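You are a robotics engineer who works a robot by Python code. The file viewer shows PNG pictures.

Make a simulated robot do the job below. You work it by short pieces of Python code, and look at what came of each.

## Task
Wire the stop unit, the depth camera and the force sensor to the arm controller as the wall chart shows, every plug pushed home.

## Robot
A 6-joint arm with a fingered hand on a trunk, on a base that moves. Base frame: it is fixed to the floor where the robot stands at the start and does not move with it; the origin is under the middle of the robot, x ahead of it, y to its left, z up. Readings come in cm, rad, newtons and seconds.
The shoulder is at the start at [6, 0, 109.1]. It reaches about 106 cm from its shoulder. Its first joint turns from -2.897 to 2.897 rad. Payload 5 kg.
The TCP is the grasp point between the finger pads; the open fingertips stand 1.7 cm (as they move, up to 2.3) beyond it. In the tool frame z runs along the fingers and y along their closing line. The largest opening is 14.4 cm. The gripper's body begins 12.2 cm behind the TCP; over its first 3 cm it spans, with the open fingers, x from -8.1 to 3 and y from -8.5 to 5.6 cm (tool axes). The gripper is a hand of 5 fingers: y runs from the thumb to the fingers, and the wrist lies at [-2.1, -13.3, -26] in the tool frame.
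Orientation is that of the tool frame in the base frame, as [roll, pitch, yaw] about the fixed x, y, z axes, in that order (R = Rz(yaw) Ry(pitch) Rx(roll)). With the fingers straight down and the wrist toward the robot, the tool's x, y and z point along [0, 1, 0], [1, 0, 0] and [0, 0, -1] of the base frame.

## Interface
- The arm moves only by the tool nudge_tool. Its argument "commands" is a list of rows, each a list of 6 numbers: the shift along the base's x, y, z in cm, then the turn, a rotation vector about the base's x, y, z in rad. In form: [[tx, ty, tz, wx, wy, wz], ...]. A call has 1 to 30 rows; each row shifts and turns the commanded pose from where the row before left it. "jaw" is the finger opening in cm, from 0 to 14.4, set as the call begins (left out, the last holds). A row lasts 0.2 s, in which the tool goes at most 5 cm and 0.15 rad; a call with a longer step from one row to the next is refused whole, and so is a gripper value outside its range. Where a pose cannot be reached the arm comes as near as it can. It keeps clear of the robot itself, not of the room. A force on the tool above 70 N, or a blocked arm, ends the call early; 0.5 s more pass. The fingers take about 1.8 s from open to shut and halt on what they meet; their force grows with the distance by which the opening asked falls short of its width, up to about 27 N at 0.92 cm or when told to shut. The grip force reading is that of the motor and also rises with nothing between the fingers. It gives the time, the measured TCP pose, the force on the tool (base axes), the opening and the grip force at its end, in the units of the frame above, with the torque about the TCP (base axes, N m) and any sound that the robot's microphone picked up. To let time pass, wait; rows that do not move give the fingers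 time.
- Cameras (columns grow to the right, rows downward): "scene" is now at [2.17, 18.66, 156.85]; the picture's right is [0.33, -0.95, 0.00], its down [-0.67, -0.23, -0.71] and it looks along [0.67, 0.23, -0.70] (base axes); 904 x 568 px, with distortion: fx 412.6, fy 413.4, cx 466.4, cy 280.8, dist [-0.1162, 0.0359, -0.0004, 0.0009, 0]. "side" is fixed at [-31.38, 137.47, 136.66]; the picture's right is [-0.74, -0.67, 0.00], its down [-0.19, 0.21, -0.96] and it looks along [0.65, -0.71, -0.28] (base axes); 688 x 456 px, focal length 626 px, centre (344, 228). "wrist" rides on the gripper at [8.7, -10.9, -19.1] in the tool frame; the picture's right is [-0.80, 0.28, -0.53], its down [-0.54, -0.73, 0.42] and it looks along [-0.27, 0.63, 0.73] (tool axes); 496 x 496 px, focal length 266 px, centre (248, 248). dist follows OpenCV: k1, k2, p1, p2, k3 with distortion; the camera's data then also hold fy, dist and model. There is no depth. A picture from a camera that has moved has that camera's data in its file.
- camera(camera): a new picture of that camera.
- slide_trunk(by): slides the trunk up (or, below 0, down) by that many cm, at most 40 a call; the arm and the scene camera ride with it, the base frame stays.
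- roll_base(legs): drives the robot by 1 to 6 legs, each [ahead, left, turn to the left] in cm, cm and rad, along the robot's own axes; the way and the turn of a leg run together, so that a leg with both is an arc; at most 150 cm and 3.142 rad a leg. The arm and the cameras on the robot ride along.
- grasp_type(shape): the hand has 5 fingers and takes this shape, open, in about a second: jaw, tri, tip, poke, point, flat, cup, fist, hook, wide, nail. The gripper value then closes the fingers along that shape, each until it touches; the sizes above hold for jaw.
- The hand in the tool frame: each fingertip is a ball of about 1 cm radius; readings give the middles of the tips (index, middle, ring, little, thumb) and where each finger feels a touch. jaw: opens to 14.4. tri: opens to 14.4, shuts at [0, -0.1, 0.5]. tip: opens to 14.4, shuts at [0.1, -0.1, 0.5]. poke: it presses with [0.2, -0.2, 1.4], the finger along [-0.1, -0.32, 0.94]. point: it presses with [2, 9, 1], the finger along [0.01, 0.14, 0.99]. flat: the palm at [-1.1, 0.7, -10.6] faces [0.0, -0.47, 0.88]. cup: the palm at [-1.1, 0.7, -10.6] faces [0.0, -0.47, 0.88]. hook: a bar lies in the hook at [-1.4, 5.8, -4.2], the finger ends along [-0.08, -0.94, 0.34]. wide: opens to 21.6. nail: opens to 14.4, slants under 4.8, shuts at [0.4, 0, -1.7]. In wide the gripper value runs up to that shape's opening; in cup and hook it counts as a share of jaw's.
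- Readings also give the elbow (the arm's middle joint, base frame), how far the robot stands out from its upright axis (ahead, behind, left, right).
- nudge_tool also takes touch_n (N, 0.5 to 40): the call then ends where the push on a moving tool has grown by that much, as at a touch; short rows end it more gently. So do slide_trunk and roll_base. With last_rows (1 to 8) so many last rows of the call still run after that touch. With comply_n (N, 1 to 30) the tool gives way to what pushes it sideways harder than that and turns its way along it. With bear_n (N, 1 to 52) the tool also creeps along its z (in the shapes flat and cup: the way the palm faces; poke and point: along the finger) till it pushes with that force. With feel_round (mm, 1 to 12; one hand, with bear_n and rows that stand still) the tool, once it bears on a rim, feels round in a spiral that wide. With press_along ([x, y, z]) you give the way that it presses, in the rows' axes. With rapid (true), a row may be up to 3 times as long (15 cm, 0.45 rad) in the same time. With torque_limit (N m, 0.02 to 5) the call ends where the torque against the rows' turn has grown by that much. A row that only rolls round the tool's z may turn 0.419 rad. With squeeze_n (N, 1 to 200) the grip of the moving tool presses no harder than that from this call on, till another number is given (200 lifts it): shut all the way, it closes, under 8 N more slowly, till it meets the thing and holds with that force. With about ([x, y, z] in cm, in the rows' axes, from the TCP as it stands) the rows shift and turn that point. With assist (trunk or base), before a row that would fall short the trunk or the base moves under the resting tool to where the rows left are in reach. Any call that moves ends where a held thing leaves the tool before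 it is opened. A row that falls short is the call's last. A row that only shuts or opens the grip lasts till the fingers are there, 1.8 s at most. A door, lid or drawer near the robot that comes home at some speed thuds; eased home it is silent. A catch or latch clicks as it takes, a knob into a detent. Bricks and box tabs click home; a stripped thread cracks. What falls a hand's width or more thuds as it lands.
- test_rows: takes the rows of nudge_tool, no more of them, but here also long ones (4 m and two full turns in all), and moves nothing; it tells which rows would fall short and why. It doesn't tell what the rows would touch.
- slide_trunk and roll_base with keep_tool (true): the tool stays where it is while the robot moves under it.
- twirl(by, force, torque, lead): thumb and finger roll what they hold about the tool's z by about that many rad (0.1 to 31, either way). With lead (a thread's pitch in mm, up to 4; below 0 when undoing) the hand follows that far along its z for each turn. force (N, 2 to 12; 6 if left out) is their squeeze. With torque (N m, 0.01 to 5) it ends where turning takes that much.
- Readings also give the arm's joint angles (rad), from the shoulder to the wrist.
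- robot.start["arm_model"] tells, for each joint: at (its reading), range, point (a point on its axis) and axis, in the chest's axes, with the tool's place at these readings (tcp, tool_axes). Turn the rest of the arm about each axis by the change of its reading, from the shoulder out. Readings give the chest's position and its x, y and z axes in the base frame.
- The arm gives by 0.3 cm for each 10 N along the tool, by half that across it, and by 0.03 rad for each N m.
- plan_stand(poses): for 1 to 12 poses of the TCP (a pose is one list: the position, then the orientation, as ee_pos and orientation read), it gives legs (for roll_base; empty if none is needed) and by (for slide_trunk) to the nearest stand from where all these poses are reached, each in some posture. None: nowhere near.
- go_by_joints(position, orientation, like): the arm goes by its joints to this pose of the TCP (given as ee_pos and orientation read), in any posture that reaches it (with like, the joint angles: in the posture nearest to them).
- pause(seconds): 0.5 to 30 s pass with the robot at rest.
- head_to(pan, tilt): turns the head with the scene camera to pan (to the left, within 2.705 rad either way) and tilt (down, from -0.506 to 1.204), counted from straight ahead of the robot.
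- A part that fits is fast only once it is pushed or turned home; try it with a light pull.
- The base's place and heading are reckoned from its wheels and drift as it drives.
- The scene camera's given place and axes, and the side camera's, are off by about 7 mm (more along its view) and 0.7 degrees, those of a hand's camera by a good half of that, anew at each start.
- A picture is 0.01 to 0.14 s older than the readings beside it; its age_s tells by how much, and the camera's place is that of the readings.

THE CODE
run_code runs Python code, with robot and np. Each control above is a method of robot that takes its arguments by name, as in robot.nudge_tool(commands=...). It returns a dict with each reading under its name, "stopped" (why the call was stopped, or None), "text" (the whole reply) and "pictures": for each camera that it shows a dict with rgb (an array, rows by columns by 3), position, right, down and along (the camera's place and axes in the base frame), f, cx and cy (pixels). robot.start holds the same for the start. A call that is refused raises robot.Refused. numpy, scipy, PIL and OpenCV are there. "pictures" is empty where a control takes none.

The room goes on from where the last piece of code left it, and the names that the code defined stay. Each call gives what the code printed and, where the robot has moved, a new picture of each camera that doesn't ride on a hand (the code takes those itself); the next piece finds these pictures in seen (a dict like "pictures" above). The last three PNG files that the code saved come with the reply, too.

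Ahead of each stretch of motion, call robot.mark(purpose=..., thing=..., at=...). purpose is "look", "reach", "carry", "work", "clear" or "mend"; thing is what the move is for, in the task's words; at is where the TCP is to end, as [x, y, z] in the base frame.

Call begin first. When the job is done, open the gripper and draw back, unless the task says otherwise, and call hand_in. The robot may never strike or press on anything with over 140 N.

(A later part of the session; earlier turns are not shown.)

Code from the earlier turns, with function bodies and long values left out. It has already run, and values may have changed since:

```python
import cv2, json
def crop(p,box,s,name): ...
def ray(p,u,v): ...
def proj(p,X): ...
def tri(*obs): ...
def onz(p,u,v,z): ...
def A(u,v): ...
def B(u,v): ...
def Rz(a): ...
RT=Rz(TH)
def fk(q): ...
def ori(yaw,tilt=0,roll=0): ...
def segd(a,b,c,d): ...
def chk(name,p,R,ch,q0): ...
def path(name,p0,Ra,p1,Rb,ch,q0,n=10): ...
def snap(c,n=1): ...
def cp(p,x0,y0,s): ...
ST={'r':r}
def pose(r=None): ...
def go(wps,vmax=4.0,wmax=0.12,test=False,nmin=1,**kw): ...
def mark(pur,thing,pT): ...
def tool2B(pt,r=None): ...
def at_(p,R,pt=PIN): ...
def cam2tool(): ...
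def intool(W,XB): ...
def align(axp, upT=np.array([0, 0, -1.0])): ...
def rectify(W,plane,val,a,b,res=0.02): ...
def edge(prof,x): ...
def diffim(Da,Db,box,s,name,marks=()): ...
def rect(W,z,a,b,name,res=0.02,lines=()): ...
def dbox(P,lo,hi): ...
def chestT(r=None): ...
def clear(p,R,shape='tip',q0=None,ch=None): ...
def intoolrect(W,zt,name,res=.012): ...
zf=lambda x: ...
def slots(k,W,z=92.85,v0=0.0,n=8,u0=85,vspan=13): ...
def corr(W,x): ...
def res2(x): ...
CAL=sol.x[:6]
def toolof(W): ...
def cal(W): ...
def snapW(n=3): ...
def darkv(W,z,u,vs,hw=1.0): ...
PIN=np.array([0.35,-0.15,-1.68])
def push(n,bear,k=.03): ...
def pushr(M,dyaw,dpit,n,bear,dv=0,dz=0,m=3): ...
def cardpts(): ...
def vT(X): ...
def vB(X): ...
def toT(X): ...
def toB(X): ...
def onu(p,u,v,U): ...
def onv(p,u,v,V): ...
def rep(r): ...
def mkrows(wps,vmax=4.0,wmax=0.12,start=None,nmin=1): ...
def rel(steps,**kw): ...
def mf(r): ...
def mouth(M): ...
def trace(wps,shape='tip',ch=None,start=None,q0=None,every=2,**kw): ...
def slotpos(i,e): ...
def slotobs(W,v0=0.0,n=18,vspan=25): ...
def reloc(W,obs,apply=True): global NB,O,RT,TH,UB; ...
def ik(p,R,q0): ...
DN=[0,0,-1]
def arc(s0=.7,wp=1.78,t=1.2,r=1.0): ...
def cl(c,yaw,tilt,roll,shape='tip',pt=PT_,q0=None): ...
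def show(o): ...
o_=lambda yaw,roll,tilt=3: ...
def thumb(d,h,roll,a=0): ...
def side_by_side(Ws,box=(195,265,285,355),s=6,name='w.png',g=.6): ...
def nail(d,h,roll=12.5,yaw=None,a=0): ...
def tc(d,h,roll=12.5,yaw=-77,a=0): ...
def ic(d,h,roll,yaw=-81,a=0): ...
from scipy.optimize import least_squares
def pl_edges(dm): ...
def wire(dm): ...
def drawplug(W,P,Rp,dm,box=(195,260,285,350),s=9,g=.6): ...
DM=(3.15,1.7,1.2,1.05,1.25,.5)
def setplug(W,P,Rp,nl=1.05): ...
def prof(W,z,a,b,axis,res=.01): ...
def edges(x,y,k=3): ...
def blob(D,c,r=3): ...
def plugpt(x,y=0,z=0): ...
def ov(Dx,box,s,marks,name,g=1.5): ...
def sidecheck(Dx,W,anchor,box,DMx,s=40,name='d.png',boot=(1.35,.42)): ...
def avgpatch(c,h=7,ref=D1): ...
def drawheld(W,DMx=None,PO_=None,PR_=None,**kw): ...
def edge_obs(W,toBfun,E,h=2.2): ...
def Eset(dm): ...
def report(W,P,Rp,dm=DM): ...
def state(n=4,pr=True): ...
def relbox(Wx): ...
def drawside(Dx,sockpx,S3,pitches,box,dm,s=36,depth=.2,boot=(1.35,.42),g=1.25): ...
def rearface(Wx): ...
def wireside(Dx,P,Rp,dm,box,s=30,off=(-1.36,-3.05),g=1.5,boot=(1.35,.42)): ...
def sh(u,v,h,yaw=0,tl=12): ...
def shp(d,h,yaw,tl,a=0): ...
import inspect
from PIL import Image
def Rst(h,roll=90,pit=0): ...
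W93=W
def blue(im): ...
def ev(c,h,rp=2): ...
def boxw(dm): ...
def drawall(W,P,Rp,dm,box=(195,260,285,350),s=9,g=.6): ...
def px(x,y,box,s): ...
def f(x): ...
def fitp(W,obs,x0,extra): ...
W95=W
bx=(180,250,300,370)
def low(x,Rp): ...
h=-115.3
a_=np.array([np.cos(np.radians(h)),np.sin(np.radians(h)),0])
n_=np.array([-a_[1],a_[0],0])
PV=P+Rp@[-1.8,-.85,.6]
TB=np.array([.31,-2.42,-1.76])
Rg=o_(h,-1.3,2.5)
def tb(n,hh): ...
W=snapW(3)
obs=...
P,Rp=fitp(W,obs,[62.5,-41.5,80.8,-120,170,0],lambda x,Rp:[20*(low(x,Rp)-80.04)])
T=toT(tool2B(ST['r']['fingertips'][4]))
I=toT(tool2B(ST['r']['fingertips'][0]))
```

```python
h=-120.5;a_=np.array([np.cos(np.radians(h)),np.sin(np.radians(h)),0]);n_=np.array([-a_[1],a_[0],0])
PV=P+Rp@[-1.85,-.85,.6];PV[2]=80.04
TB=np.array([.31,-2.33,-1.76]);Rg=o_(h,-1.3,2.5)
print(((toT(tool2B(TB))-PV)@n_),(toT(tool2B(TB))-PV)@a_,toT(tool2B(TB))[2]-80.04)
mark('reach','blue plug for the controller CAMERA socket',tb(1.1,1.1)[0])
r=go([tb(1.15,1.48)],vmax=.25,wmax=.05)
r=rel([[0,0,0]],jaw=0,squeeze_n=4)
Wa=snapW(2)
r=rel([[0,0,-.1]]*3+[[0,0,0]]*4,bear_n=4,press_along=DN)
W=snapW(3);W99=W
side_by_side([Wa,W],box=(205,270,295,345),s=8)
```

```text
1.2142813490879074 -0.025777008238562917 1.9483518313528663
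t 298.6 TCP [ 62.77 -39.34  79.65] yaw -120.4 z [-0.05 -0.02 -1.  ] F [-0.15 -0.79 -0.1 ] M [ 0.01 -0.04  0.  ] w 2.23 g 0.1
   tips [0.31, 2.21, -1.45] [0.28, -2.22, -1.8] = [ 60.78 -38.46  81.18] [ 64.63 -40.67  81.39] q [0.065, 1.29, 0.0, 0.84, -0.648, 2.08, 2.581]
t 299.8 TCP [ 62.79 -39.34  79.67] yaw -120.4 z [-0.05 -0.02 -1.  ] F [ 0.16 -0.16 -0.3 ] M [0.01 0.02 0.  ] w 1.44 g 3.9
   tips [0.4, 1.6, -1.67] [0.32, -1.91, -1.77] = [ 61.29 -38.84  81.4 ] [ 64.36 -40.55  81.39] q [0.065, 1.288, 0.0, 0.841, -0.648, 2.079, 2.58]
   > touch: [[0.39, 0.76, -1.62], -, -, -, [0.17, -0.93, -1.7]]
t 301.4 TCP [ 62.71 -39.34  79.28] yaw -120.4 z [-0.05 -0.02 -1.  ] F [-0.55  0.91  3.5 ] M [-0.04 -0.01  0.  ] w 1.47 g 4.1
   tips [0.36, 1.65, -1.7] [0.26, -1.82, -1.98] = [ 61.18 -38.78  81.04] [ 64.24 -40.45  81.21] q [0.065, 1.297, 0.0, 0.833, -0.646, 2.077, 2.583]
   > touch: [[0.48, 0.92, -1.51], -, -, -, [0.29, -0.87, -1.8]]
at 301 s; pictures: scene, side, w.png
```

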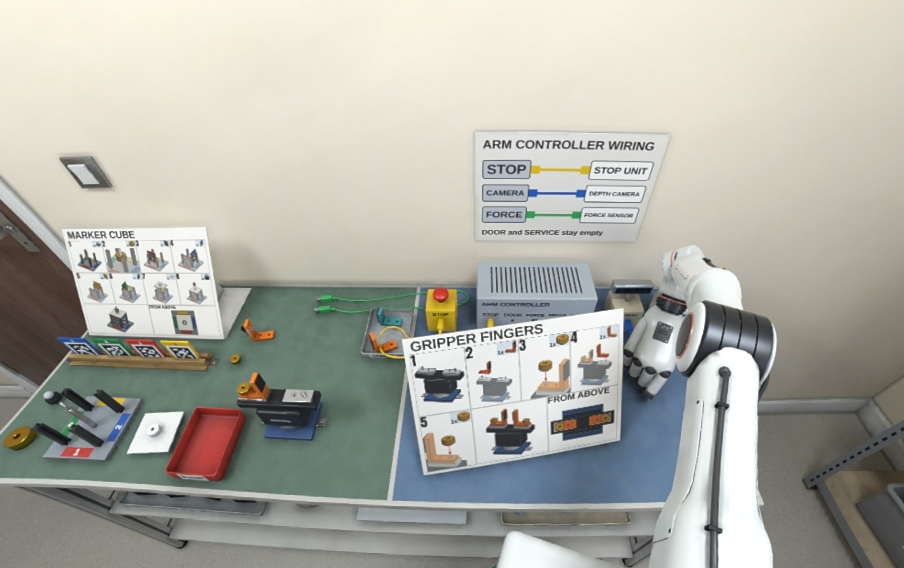

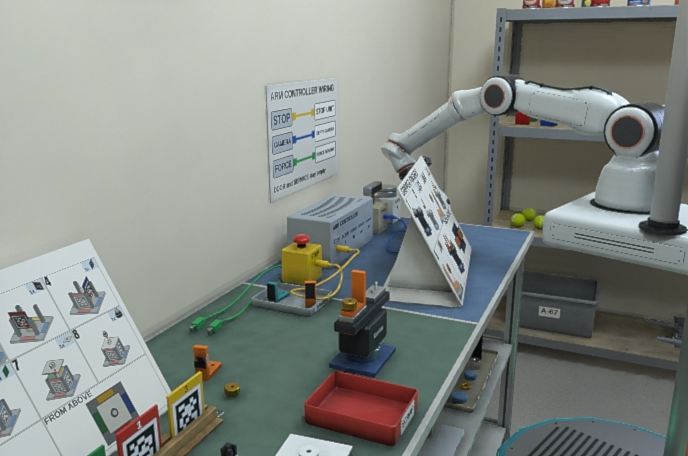

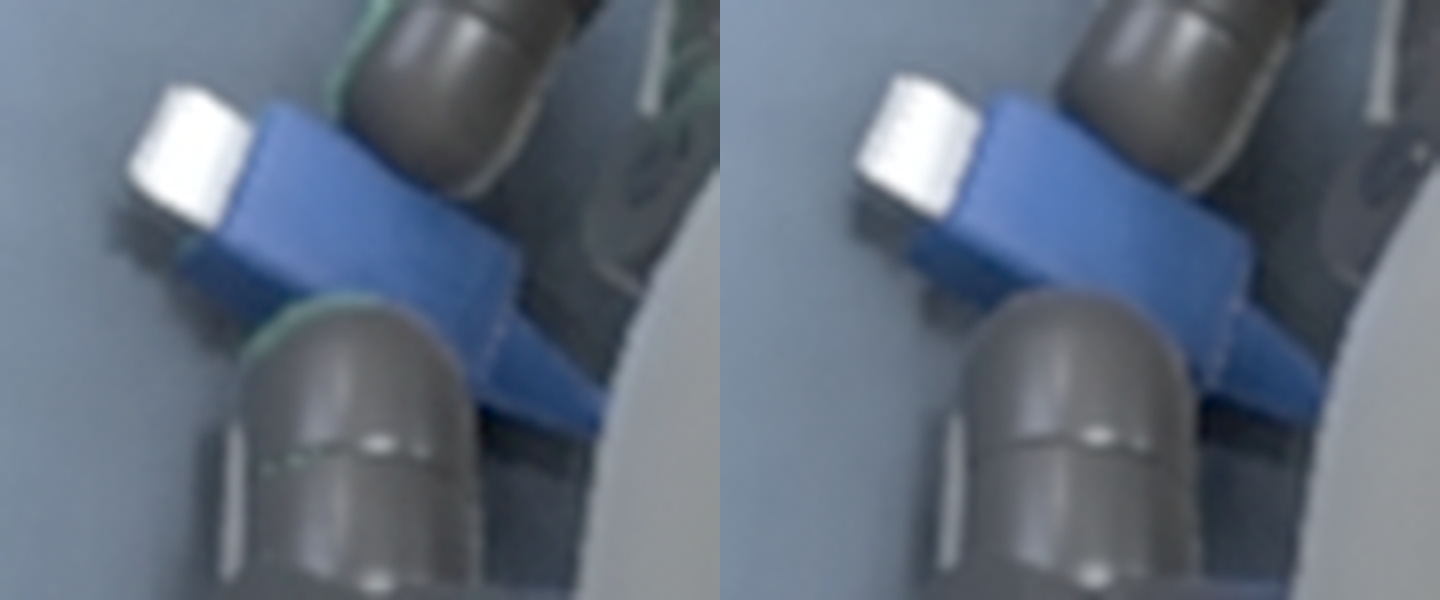

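```python
r=rel([[0,0,0]]*3,jaw=0,squeeze_n=12,bear_n=4,press_along=DN)
Wa=snapW(2)
r=rel([[0,0,0]]*3,jaw=0,squeeze_n=24,bear_n=4,press_along=DN)
W=snapW(4);W100=W
side_by_side([W99,Wa,W],box=(210,270,290,335),s=6)
```

```text
t 302.3 TCP [ 62.72 -39.31  79.28] yaw -120.4 z [-0.05 -0.02 -1.  ] F [-1.07  1.6   4.9 ] M [-0.02 -0.02 -0.04] w 1.34 g 11.9
   tips [0.54, 1.65, -1.59] [0.39, -1.84, -1.85] = [ 61.1  -38.91  80.94] [ 64.19 -40.55  81.09] q [0.065, 1.297, 0.0, 0.834, -0.646, 2.075, 2.583]
   > touch: [[0.45, 0.83, -1.59], -, -, -, [0.26, -1.01, -1.56]]
t 303.1 TCP [ 62.73 -39.38  79.29] yaw -120.4 z [-0.04 -0.02 -1.  ] F [-0.38  0.12  3.7 ] M [-0.06  0.02 -0.01] w 1.23 g 23.8
   tips [0.43, 1.51, -1.58] [0.25, -1.76, -1.82] = [ 61.28 -38.95  80.93] [ 64.2  -40.45  81.07] q [0.065, 1.297, 0.0, 0.833, -0.646, 2.075, 2.583]
   > touch: [[0.21, 0.83, -1.32], -, -, -, [0.06, -1.08, -1.26]]
at 303 s; pictures: scene, side, w.png
```

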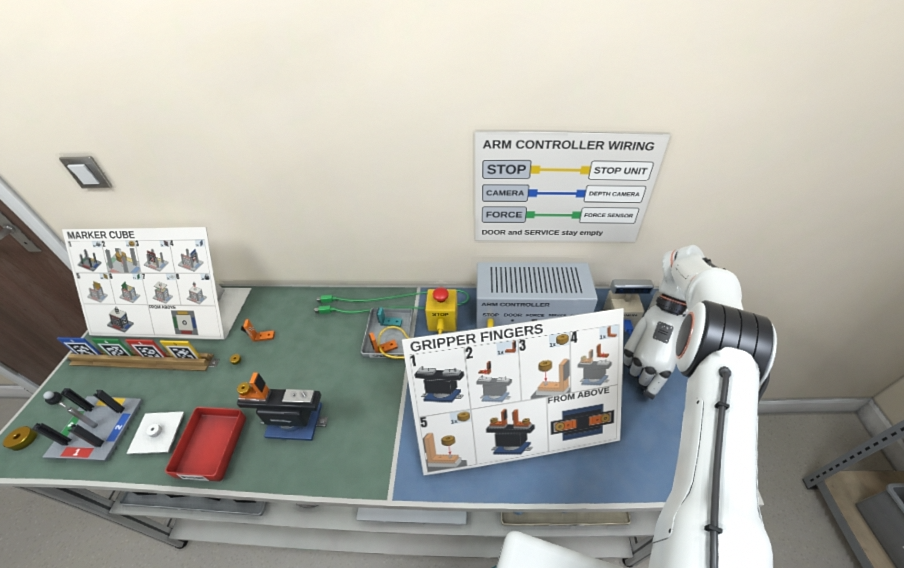

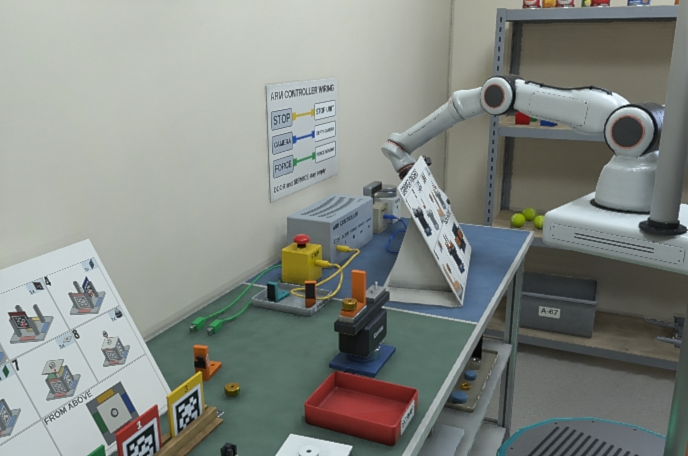

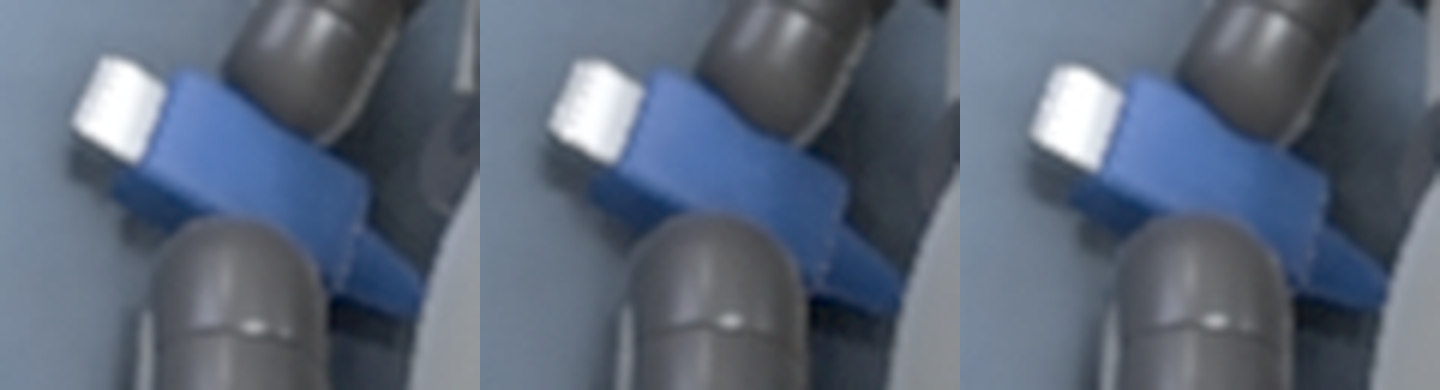

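```python
def Rf(h,pit=0,roll=0): return Rst(h,roll,pit)
def edgefit(W,mk,x0,keys,prior=None,dm=DM,it=4,E=None):
    x=np.array(x0,float);E=E or Eset(dm);E={k:E[k] for k in keys}
    for i in range(it):
        P,Rp=mk(x);ob=edge_obs(W,lambda X:toB(X@Rp.T+P),E,h=2.2 if i<2 else 1.4)
        def f(y):
            P,Rp=mk(y);return np.concatenate([((proj(W,toB(X@Rp.T+P))-uv)@nn)/np.sqrt(len(X)/4) for X,uv,nn,off,g in ob.values()]+([prior(y)] if prior else []))
        s=least_squares(f,x,loss='soft_l1',f_scale=.3);x=s.x
    P,Rp=mk(x);print(x.round(3));report(W,P,Rp,dm);return x,P,Rp
keys=['far_f','far_r','near_bot','near_top','rear','front','nfar','nnear','nfront']
x99,P99,R99=edgefit(W99,lambda x:(np.array([x[0],x[1],80.64]),Rf(x[2])),[61.85,-41.2,-120.5],keys)
Image.fromarray(drawall(W99,P99,R99,DM,box=(210,270,290,335),s=11)).save('w.png')
```

```text
[  62.13  -41.16 -122.16]
far_f 0.21/-8° far_r 0.05/2° near_bot -0.92/1° near_top 0.06/-7° rear -0.05/-7° front 1.07/-1° nfar -0.13/-1° nnear -0.01/-0° nfront -1.60/1°
at 303 s; pictures: w.png
```

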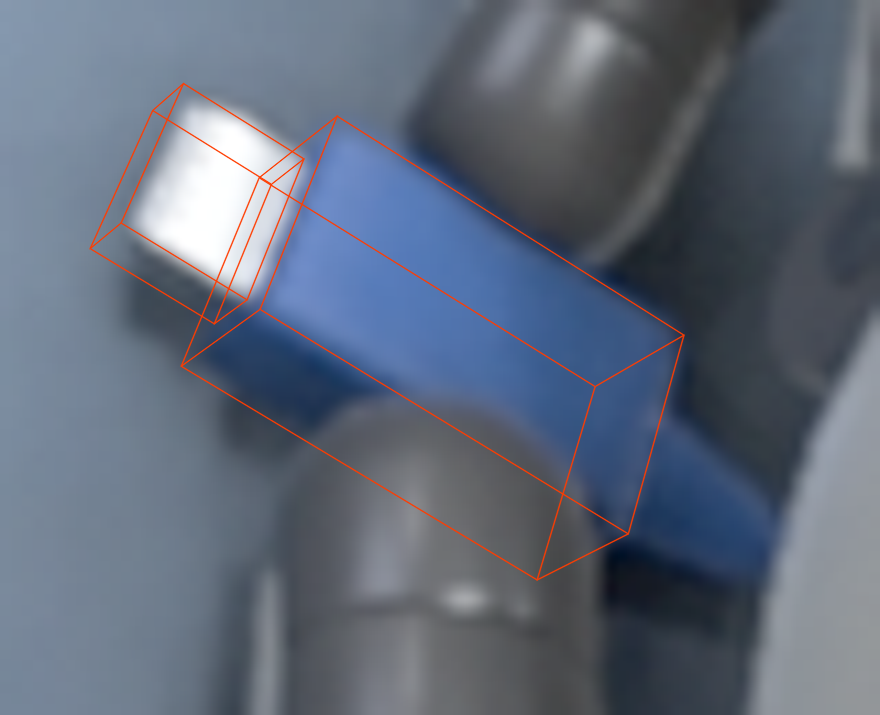

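```python
for pit in (0,3,6):
    x,P,Rp=edgefit(W100,lambda x:(np.array([x[0],x[1],80.64]),Rf(x[2],pit)),[62.13,-41.16,-121],['far_f','far_r','near_top','rear','nfar','nnear','front'])
    print(pit,setplug(W100,P,Rp)[0])
x,P,Rp=edgefit(W100,lambda x:(np.array([x[0],x[1],80.64]),Rf(x[2],4)),[62.13,-41.16,-121],['far_f','far_r','near_top','rear','nfar','nnear','front'])
PO,PR=setplug(W100,P,Rp);TIP=PO+PR@[1.0,0,0];print(PO,TIP,PR)
Image.fromarray(drawall(W100,P,Rp,DM,box=(210,270,290,335),s=11)).save('w.png')
Ri=PR.T;print('tool z at insertion',Ri[:,2],'yaw',np.degrees(np.arctan2(Ri[1,0],Ri[0,0])))
for d in (3,0,-1): print(show(clear(*at_([78.3-d,-23.85,85.0],Ri,TIP),'nail')))
```

```text
[  62.21  -41.32 -119.71]
far_f 0.18/-8° far_r -0.05/-0° near_bot -0.96/-4° near_top -0.09/-8° rear -0.75/-5° front 0.28/-0° nfar -0.13/-3° nnear 0.13/-0° nfront -1.85/-0° 
0 [ 2.15 -0.3  -1.29]
[  62.22  -41.31 -121.65]
far_f 0.13/-7° far_r 0.07/1° near_bot -1.06/-3° near_top -0.09/-7° rear 0.06/-6° front -0.03/-2° nfar -0.08/-3° nnear 0.16/-1° nfront -1.88/-0° 
3 [ 2.14 -0.31 -1.29]
[  62.23  -41.3  -123.62]
far_f 0.08/-7° far_r 0.15/6° near_bot -1.16/-2° near_top -0.06/-5° rear 0.79/-7° front -0.37/-4° nfar -0.02/-2° nnear 0.17/-0° nfront -1.89/-1° 
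6 [ 2.13 -0.31 -1.29]
[  62.22  -41.31 -122.29]
far_f 0.10/-7° far_r 0.07/3° near_bot -1.11/-3° near_top -0.08/-6° rear 0.26/-6° front -0.20/-3° nfar -0.05/-3° nnear 0.17/-0° nfront -1.88/-0° 
[ 2.14 -0.31 -1.29] [ 3.14 -0.28 -1.17] [[ 0.99  0.04  0.11]
 [ 0.03 -1.    0.03]
 [ 0.11 -0.02 -0.99]]
tool z at insertion [ 0.11 -0.02 -0.99] yaw 2.0232865004840193
([-0.43, 0.83, 0.0, 1.65, -1.23, 1.03, 2.13], 0.0, 0.9, 0, 3.9, 20, 14.9)
([-0.43, 0.89, 0.0, 1.53, -1.21, 1.07, 2.05], 0.0, 3.6, 22, 1.0, 17, 11.9)
([-0.43, 0.91, 0.0, 1.49, -1.2, 1.08, 2.02], 0.0, 4.3, 23, 0.1, 17, 10.9)
at 303 s; pictures: w.png
```

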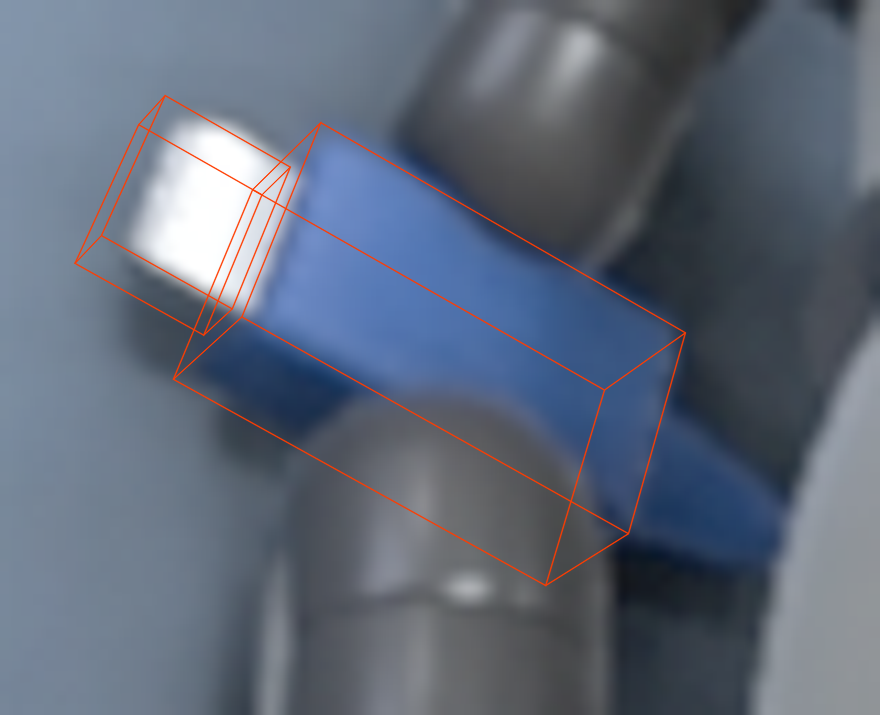

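```python
x,P,Rp=edgefit(W100,lambda x:(np.array([x[0],x[1],80.64]),Rf(x[2],3.5)),[62.13,-41.16,-121],['far_f','far_r','near_top','rear','nfar','nnear','front'])
PO,PR=setplug(W100,P,Rp);TIP=PO+PR@[1.0,0,0];Ri=PR.T
p0=toT(tool2B(PIN))
wp=[at_(p0+[0.1,0,1.6],o_(-119,-1,2.5)),at_([64,-39,85.5],o_(-100,0,2.5)),at_([67.5,-37,88.3],o_(-68,0,2.5)),at_([71.3,-32.5,88.8],o_(-38,0,2.5)),at_([73.3,-27,87.3],o_(-12,-.5,3.5)),at_([77.1,-23.85,85.05],Ri,TIP)]
q=trace(wp,'nail',vmax=2.5,wmax=.12,every=1)
```

```text
[  62.22  -41.31 -121.96]
far_f 0.12/-7° far_r 0.08/2° near_bot -1.09/-3° near_top -0.08/-6° rear 0.16/-6° front -0.13/-3° nfar -0.05/-3° nnear 0.17/-0° nfront -1.88/-0° 
0 [ 62.8 -39.4  80.2] [ 0.06  1.26  0.    0.87 -0.64  2.05  2.59] err 0.0 card 7.1 10 box 5.5 2 wall 13.9
1 [ 63.  -39.4  81.6] [ 0.05  1.23  0.    0.9  -0.68  2.06  2.54] err 0.0 card 6.3 10 box 6.2 2 wall 13.6
2 [ 63.3 -39.2  82.7] [ 0.02  1.2   0.    0.93 -0.73  2.05  2.47] err 0.0 card 5.4 10 box 6.8 2 wall 13.1
3 [ 63.8 -38.9  83.5] [-0.01  1.17  0.    0.96 -0.77  2.03  2.41] err 0.0 card 4.8 10 box 7.2 2 wall 12.8
4 [ 64.2 -38.6  84.3] [-0.03  1.14  0.    0.98 -0.81  2.02  2.35] err 0.0 card 4.3 10 box 7.5 18 wall 12.5
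5 [ 64.8 -38.3  85. ] [-0.06  1.12  0.    1.   -0.86  2.    2.28] err 0.0 card 4.1 10 box 7.1 19 wall 12.2
6 [ 65.5 -37.9  85.6] [-0.09  1.11  0.    1.02 -0.89  1.98  2.22] err 0.0 card 4.0 10 box 6.4 19 wall 11.9
7 [ 66.3 -37.5  86.2] [-0.11  1.09  0.    1.04 -0.93  1.95  2.17] err 0.0 card 4.0 10 box 5.7 19 wall 11.8
8 [ 67.  -37.   86.6] [-0.14  1.07  0.    1.07 -0.95  1.9   2.12] err 0.0 card 4.1 10 box 5.1 19 wall 11.8
9 [ 67.8 -36.4  86.7] [-0.16  1.05  0.    1.1  -0.97  1.85  2.08] err 0.0 card 4.2 7 box 4.6 19 wall 11.9
10 [ 68.7 -35.6  86.9] [-0.19  1.03  0.    1.13 -0.99  1.8   2.04] err 0.0 card 4.0 7 box 4.0 19 wall 11.2
11 [ 69.5 -34.6  87. ] [-0.22  1.01  0.    1.16 -1.01  1.74  2.01] err 0.0 card 3.9 7 box 3.7 19 wall 10.4
12 [ 70.3 -33.6  87.1] [-0.25  0.99  0.    1.19 -1.02  1.68  1.99] err 0.0 card 3.8 7 box 2.9 18 wall 9.7
13 [ 71.1 -32.5  87.1] [-0.27  0.97  0.    1.24 -1.03  1.61  1.96] err 0.0 card 3.7 7 box 2.4 18 wall 9.3
14 [ 71.6 -31.3  87. ] [-0.3   0.95  0.    1.29 -1.05  1.54  1.95] err 0.0 card 3.6 7 box 2.4 18 wall 9.3
15 [ 72.1 -29.9  86.7] [-0.33  0.92  0.    1.34 -1.06  1.45  1.95] err 0.0 card 3.6 7 box 2.3 18 wall 9.5
16 [ 72.6 -28.5  86.2] [-0.36  0.9   0.    1.39 -1.08  1.37  1.95] err 0.0 card 3.9 7 box 2.3 18 wall 10.0
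17 [ 73.1 -27.1  85.7] [-0.38  0.89  0.    1.44 -1.1   1.29  1.96] err 0.0 card 4.4 7 box 2.4 18 wall 10.5
18 [ 73.5 -25.8  84.9] [-0.4   0.87  0.    1.5  -1.14  1.19  2.  ] err 0.0 card 4.5 1 box 2.5 17 wall 11.5
19 [ 73.9 -24.7  84. ] [-0.42  0.87  0.    1.55 -1.18  1.1   2.04] err 0.0 card 3.5 0 box 2.2 17 wall 12.4
20 [ 74.1 -24.3  83.6] [-0.43  0.87  0.    1.57 -1.21  1.07  2.06] err 0.0 card 2.9 0 box 2.1 17 wall 12.8
at 303 s; pictures: none, as the robot has not moved
```

```python
mark('carry','blue plug to the controller CAMERA socket',at_([79.3,-23.85,85.0],Ri,TIP)[0])
r=go(wp,vmax=2.3,wmax=.115)
print('tip',toT(tool2B(TIP)))
W=snapW(5);W101=W;D101=snap('side',8)
Image.fromarray((255*(W['rgb']/255.)**.7).astype('uint8')).resize((992,992),Image.LANCZOS).save('w.png')
crop(D101,(340,200,410,255),14,'d.png')
side_by_side([W100,W],box=(205,270,295,345),s=8,name='r.png')
```

```text
t 308.7 TCP [ 74.18 -24.34  83.54] yaw 1.5 z [ 0.1  -0.02 -0.99] F [ 1.07  0.08 -0.5 ] M [0.05 0.   0.  ] w 1.14 g 24.0
   tips [0.43, 1.51, -1.58] [0.25, -1.76, -1.82] = [ 74.48 -25.81  85.19] [ 74.2  -22.54  85.33] q [-0.424, 0.871, 0.0, 1.557, -1.201, 1.066, 2.053]
   > touch: [[0.24, 0.83, -1.25], -, -, -, [0.04, -0.94, -1.42]]
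tip [ 77.17 -23.95  85.03]
at 309 s; pictures: scene, side, w.png, d.png, r.png
```

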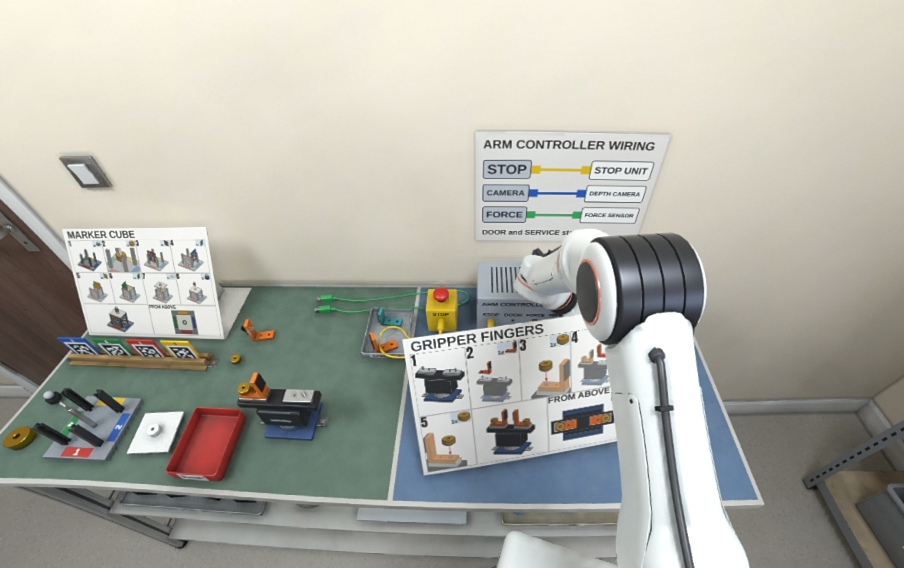

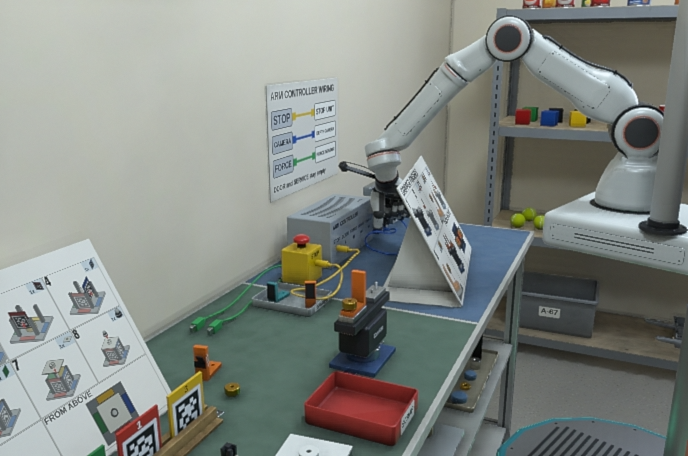

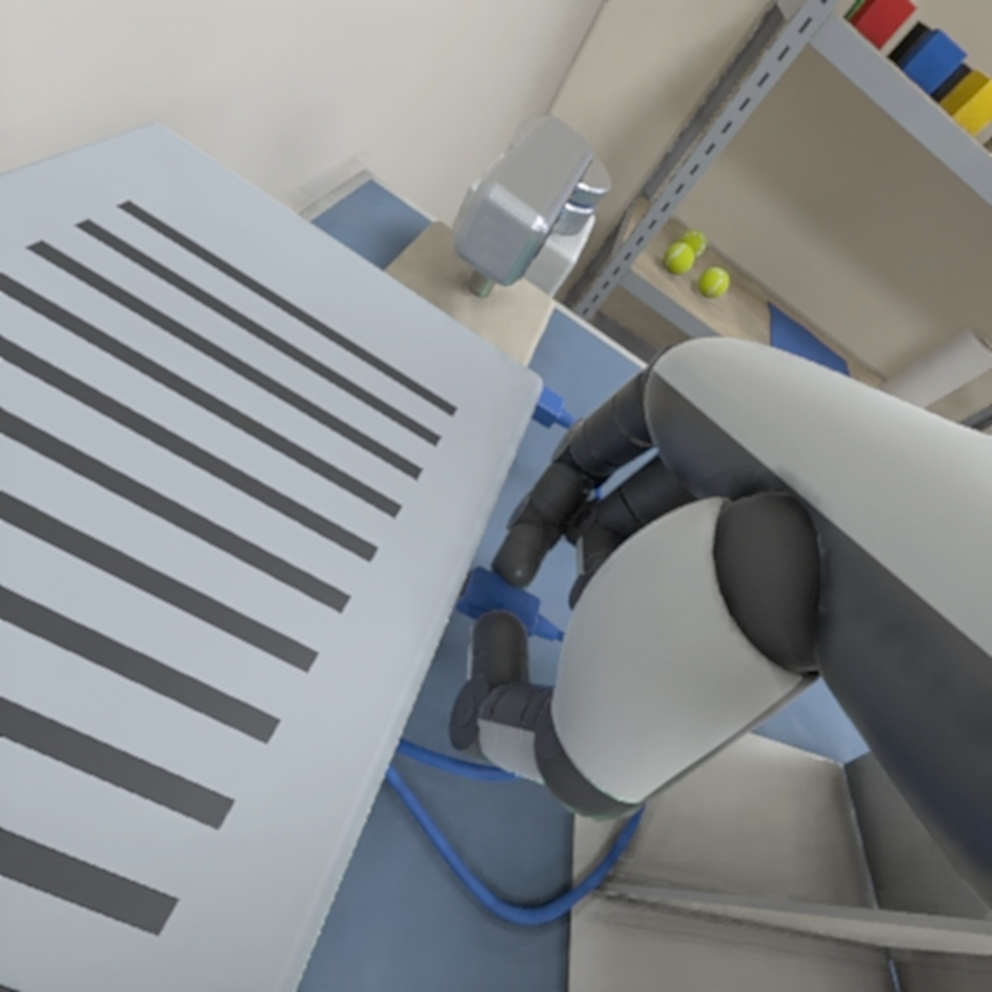

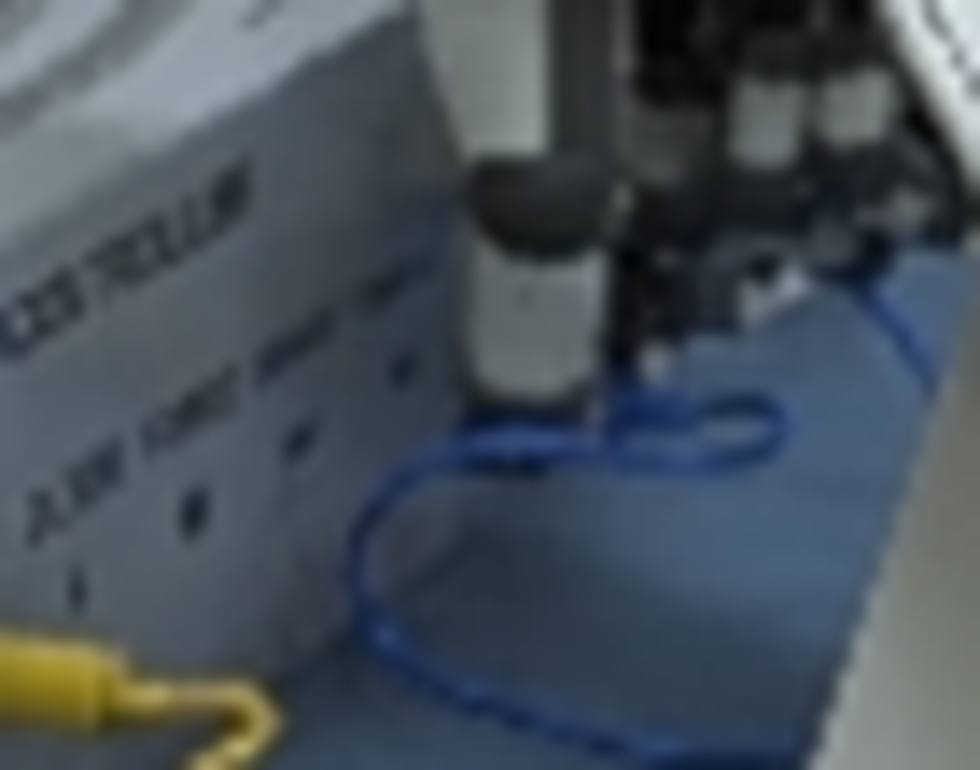

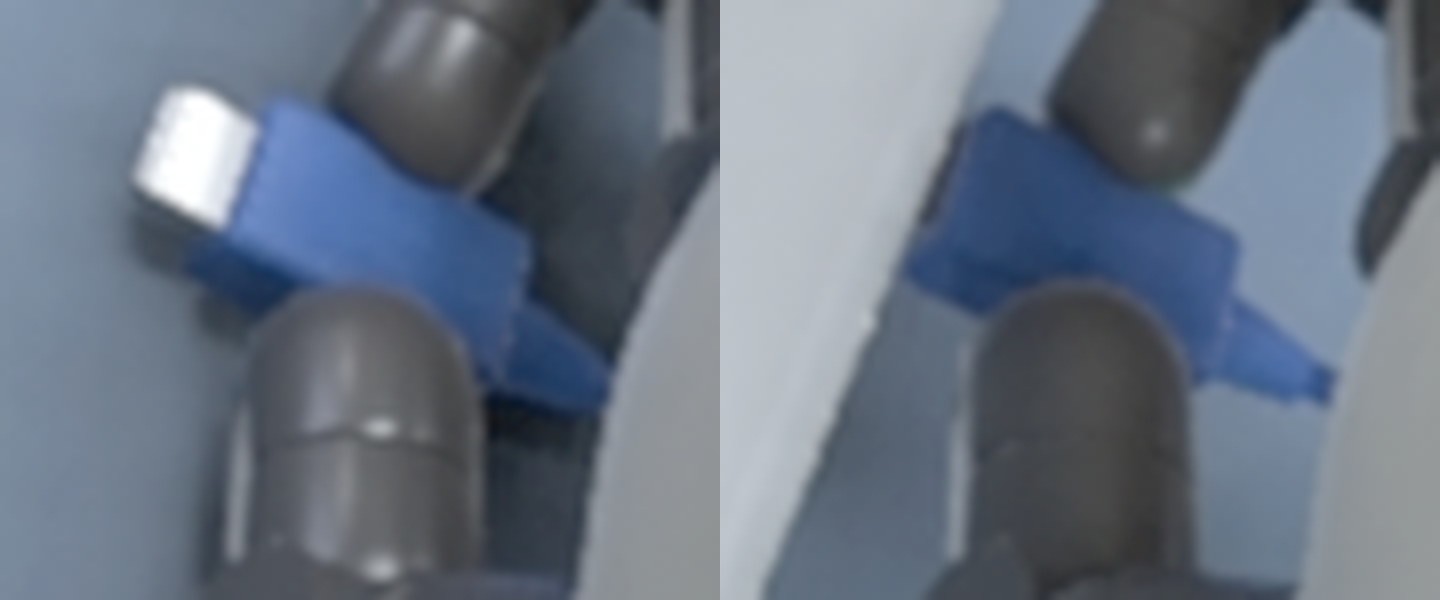

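```python
ob=slotobs(W101,v0=0.0);print(len(ob),[o[:2] for o in ob])
x=reloc(W101,ob,apply=False)
def facerect(W,U,zr,vr,res=.02,g=.7):
    im,A_,B_=rectify(W,'u',U,zr,vr,res);im=(255*(im/255)**g).astype(np.uint8)[::-1,::-1].copy()
    for Zz in np.arange(np.ceil(zr[0]),zr[1]):
        y=int((zr[1]-Zz)/res);cv2.line(im,(0,y),(12,y),(255,255,255),1);cv2.putText(im,str(int(Zz)),(14,y+4),0,.4,(255,255,255),1)
    for V in np.arange(np.ceil(vr[0]),vr[1]):
        x=int((vr[1]-V)/res);cv2.line(im,(x,0),(x,12),(255,255,255),1);cv2.putText(im,str(int(V)),(x-8,24),0,.4,(255,255,255),1)
    return im
Image.fromarray(np.concatenate([facerect(w,78.3,(79,88),(-29,-10)) for w in (W93,W95)],0)).save('r.png')
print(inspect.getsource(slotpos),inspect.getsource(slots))
```

```text
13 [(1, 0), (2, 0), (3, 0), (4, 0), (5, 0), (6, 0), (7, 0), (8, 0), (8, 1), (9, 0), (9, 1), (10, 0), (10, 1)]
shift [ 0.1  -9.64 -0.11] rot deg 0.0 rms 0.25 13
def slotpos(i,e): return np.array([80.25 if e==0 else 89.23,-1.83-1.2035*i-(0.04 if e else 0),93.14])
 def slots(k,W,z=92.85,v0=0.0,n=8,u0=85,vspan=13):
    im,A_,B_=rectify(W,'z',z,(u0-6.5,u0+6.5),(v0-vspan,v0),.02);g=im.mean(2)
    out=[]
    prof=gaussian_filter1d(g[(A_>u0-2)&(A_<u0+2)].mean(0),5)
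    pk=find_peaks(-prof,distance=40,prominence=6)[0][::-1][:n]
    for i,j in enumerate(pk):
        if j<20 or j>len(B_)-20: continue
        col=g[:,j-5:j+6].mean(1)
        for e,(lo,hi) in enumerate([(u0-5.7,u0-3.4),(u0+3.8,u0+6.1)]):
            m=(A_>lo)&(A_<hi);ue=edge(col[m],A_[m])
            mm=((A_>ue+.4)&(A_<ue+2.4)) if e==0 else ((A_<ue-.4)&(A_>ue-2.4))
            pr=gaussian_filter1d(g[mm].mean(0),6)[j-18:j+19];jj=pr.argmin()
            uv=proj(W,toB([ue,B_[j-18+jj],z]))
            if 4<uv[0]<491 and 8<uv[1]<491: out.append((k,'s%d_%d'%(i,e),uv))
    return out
at 309 s; pictures: r.png
```

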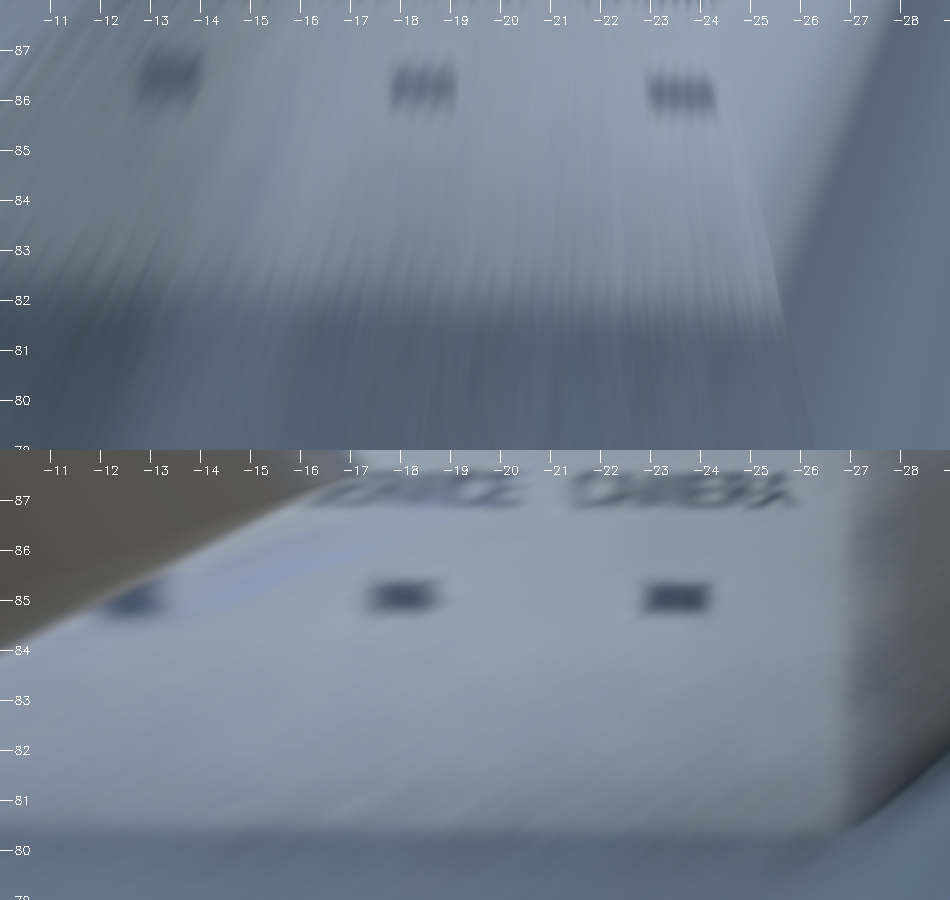

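```python
x,P,Rp=edgefit(W100,lambda x:(np.array([x[0],x[1],80.64]),Rf(x[2],3)),[62.13,-41.16,-121],['far_f','far_r','near_top','rear','nfar','nnear','front'])
PO0,PR0=setplug(W100,P,Rp);C0=PO0+PR0@[-1.8,0,.25]
def held(W,x):
    t,Rb=toolof(W);Rt=RT.T@Rb;pr=PR0@Rf(x[3],x[2]);po=C0+[x[0],x[1],x[4] if len(x)>4 else 0]-pr@[-1.8,0,.25]
    return toT(t)+Rt@po,Rt@pr
ks=['far_f','far_r','near_top','rear','front','near_bot']
report(W100,*held(W100,[0,0,0,0]))
for dz in (0,-.1,-.2):
    x,P,Rp=edgefit(W101,lambda x:held(W101,[x[0],x[1],x[2],0,dz]),[0,0,3],['far_f','far_r','rear','front'])
    print(dz,'tip',P+Rp@[.95,0,0],'axis',Rp[:,0])
Image.fromarray(drawall(W101,P,Rp,DM,box=(210,270,290,335),s=11)).save('w.png')
uv=proj(D101,toB(np.array([P+Rp@[.95,0,0],P,[78.35,-23.67,85.0]])));print(uv, uv-uv[2]+[368.36,225.92])
Image.fromarray(ov(D101,(360,215,390,237),32,uv-uv[2]+[368.36,225.92],None,g=2.2)).save('d.png')
```

```text
[  62.22  -41.31 -121.65]
far_f 0.13/-7° far_r 0.07/1° near_bot -1.06/-3° near_top -0.09/-7° rear 0.06/-6° front -0.03/-2° nfar -0.08/-3° nnear 0.16/-1° nfront -1.88/-0° 
far_f 0.13/-7° far_r 0.07/1° near_bot -1.06/-3° near_top -0.09/-7° rear 0.06/-6° front -0.04/-2° nfar -0.08/-3° nnear 0.17/-1° nfront -1.88/-0° 
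[ 0.18 -0.09  4.03]
far_f -0.14/-7° far_r 0.15/2° near_bot -1.79/-0° near_top -1.14/-7° rear -0.29/-6° front 0.18/0° nfar 0.92/-4° nnear -1.50/8° nfront -0.79/1° 
0 tip [ 77.46 -23.98  84.82] axis [ 1.    0.   -0.06]
[ 0.23 -0.15  3.65]
far_f -0.07/-7° far_r 0.10/2° near_bot -1.82/0° near_top -1.20/-7° rear -0.19/-5° front 0.12/0° nfar 1.24/-16° nnear -1.49/8° nfront -0.79/-3° 
-0.1 tip [ 77.49 -23.91  84.94] axis [ 1.    0.   -0.05]
[ 0.28 -0.22  3.38]
far_f -0.02/-7° far_r 0.05/2° near_bot -1.85/-0° near_top -1.26/-7° rear -0.09/-5° front 0.06/0° nfar 1.22/-16° nnear -1.46/8° nfront -0.82/8° 
-0.2 tip [ 77.53 -23.84  85.06] axis [ 1.    0.   -0.05]
[[372.83 228.5 ]
 [375.84 228.72]
 [370.03 228.5 ]] [[371.17 225.92]
 [374.18 226.14]
 [368.36 225.92]]
at 309 s; pictures: w.png, d.png
```

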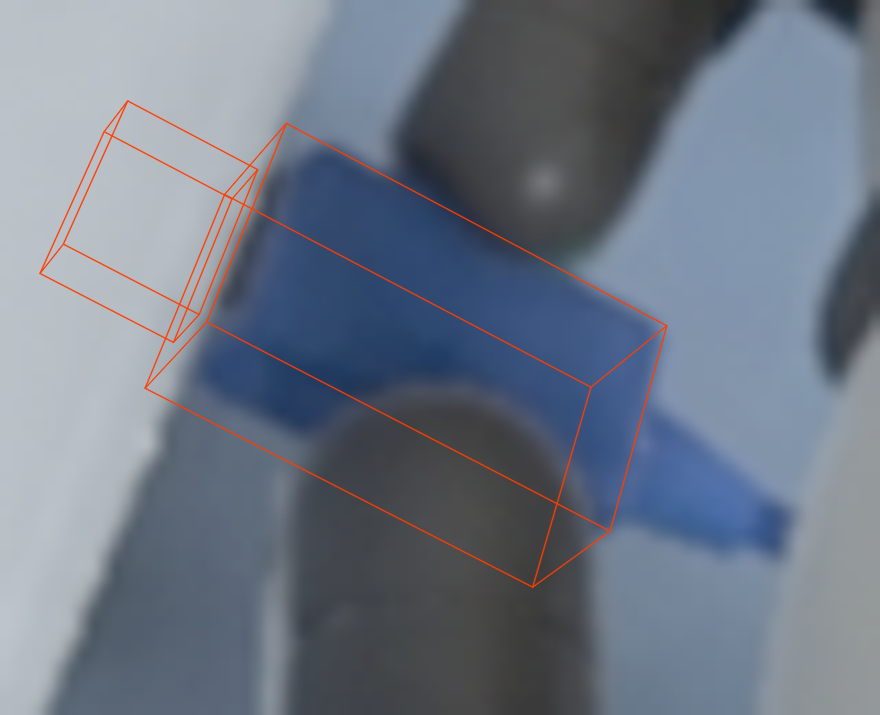

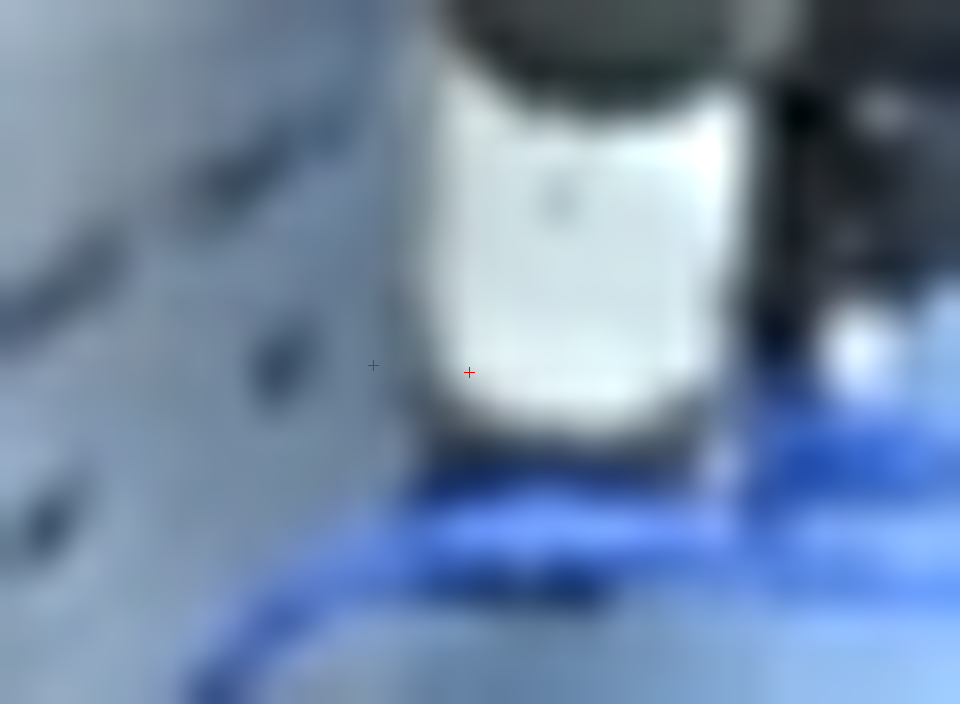

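```python
E=Eset(DM);E['bootf']=np.array([[-3.35,-.36,.16],[-4.2,-.25,.11]]);E['bootn']=np.array([[-3.35,.36,-.16],[-4.2,.25,-.11]])
ks=['far_f','far_r','rear','near_bot','bootf','bootn']
P,Rp=held(W100,[0,0,0,0]);ref=edge_obs(W100,lambda X:toB(X@Rp.T+P),{k:E[k] for k in ks},h=2.0);print({k:round(v[3].mean(),2) for k,v in ref.items()})
for dz in (0,-.1):
  x=np.array([.08,0,2.5])
  for it in range(3):
    P,Rp=held(W101,[*x,0,dz]);ob=edge_obs(W101,lambda X:toB(X@Rp.T+P),{k:E[k] for k in ks},h=2.0)
    def f(y):
        P,Rp=held(W101,[*y,0,dz]);return [((ob[k][1]-proj(W101,toB(ob[k][0]@Rp.T+P)))@ob[k][2]).mean()-ref[k][3].mean() for k in ks]
    s=least_squares(f,x);x=s.x
  P,Rp=held(W101,[*x,0,dz]);print(dz,x,s.fun.round(2),'tip',P+Rp@[.95,0,0],Rp[:,0])
Image.fromarray(drawall(W101,P,Rp,DM,box=(210,270,290,335),s=11)).save('w.png')
```

```text
{'far_f': np.float64(0.13), 'far_r': np.float64(0.07), 'rear': np.float64(0.06), 'near_bot': np.float64(-1.06), 'bootf': np.float64(-1.45), 'bootn': np.float64(0.33)}
0 [ 0.15 -0.06  1.92] [ 0.32  0.08 -0.04 -0.31  0.15 -0.19] tip [ 77.44 -24.01  84.92] [ 1.    0.   -0.02]
-0.1 [ 0.21 -0.12  1.98] [ 0.42  0.13 -0.05 -0.42  0.16 -0.23] tip [ 77.48 -23.94  85.02] [ 1.    0.   -0.03]
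at 309 s; pictures: w.png
```

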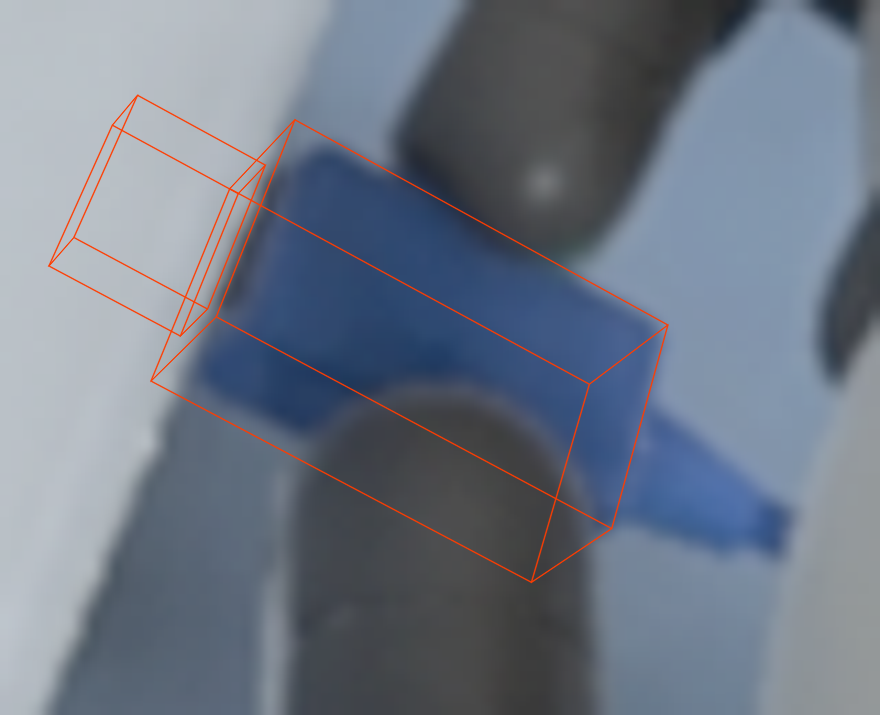

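```python
P,Rp=held(W101,[.02,-.02,2.2,0,0]);im=drawall(W101,P,Rp,DM,box=(215,260,290,340),s=11)
t,Rb=toolof(W101)
for tp in (ST['r']['fingertips'][0],ST['r']['fingertips'][4]):
    X=t+Rb@np.array(tp);d=X-W101['position'];d/=np.linalg.norm(d);e1=np.cross(d,[0,0,1]);e1/=np.linalg.norm(e1);e2=np.cross(d,e1)
    C=np.array([X+.95*(np.cos(a)*e1+np.sin(a)*e2) for a in np.linspace(0,2*np.pi,40)]);uv=(proj(W101,C)+.5-[215,260])*11
    cv2.polylines(im,[uv.astype(np.int32)],True,(0,255,0),1,cv2.LINE_AA)
Image.fromarray(im).save('w.png');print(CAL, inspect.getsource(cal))
```

```text
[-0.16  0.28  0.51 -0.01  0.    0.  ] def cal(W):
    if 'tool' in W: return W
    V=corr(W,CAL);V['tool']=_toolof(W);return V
at 309 s; pictures: w.png
```

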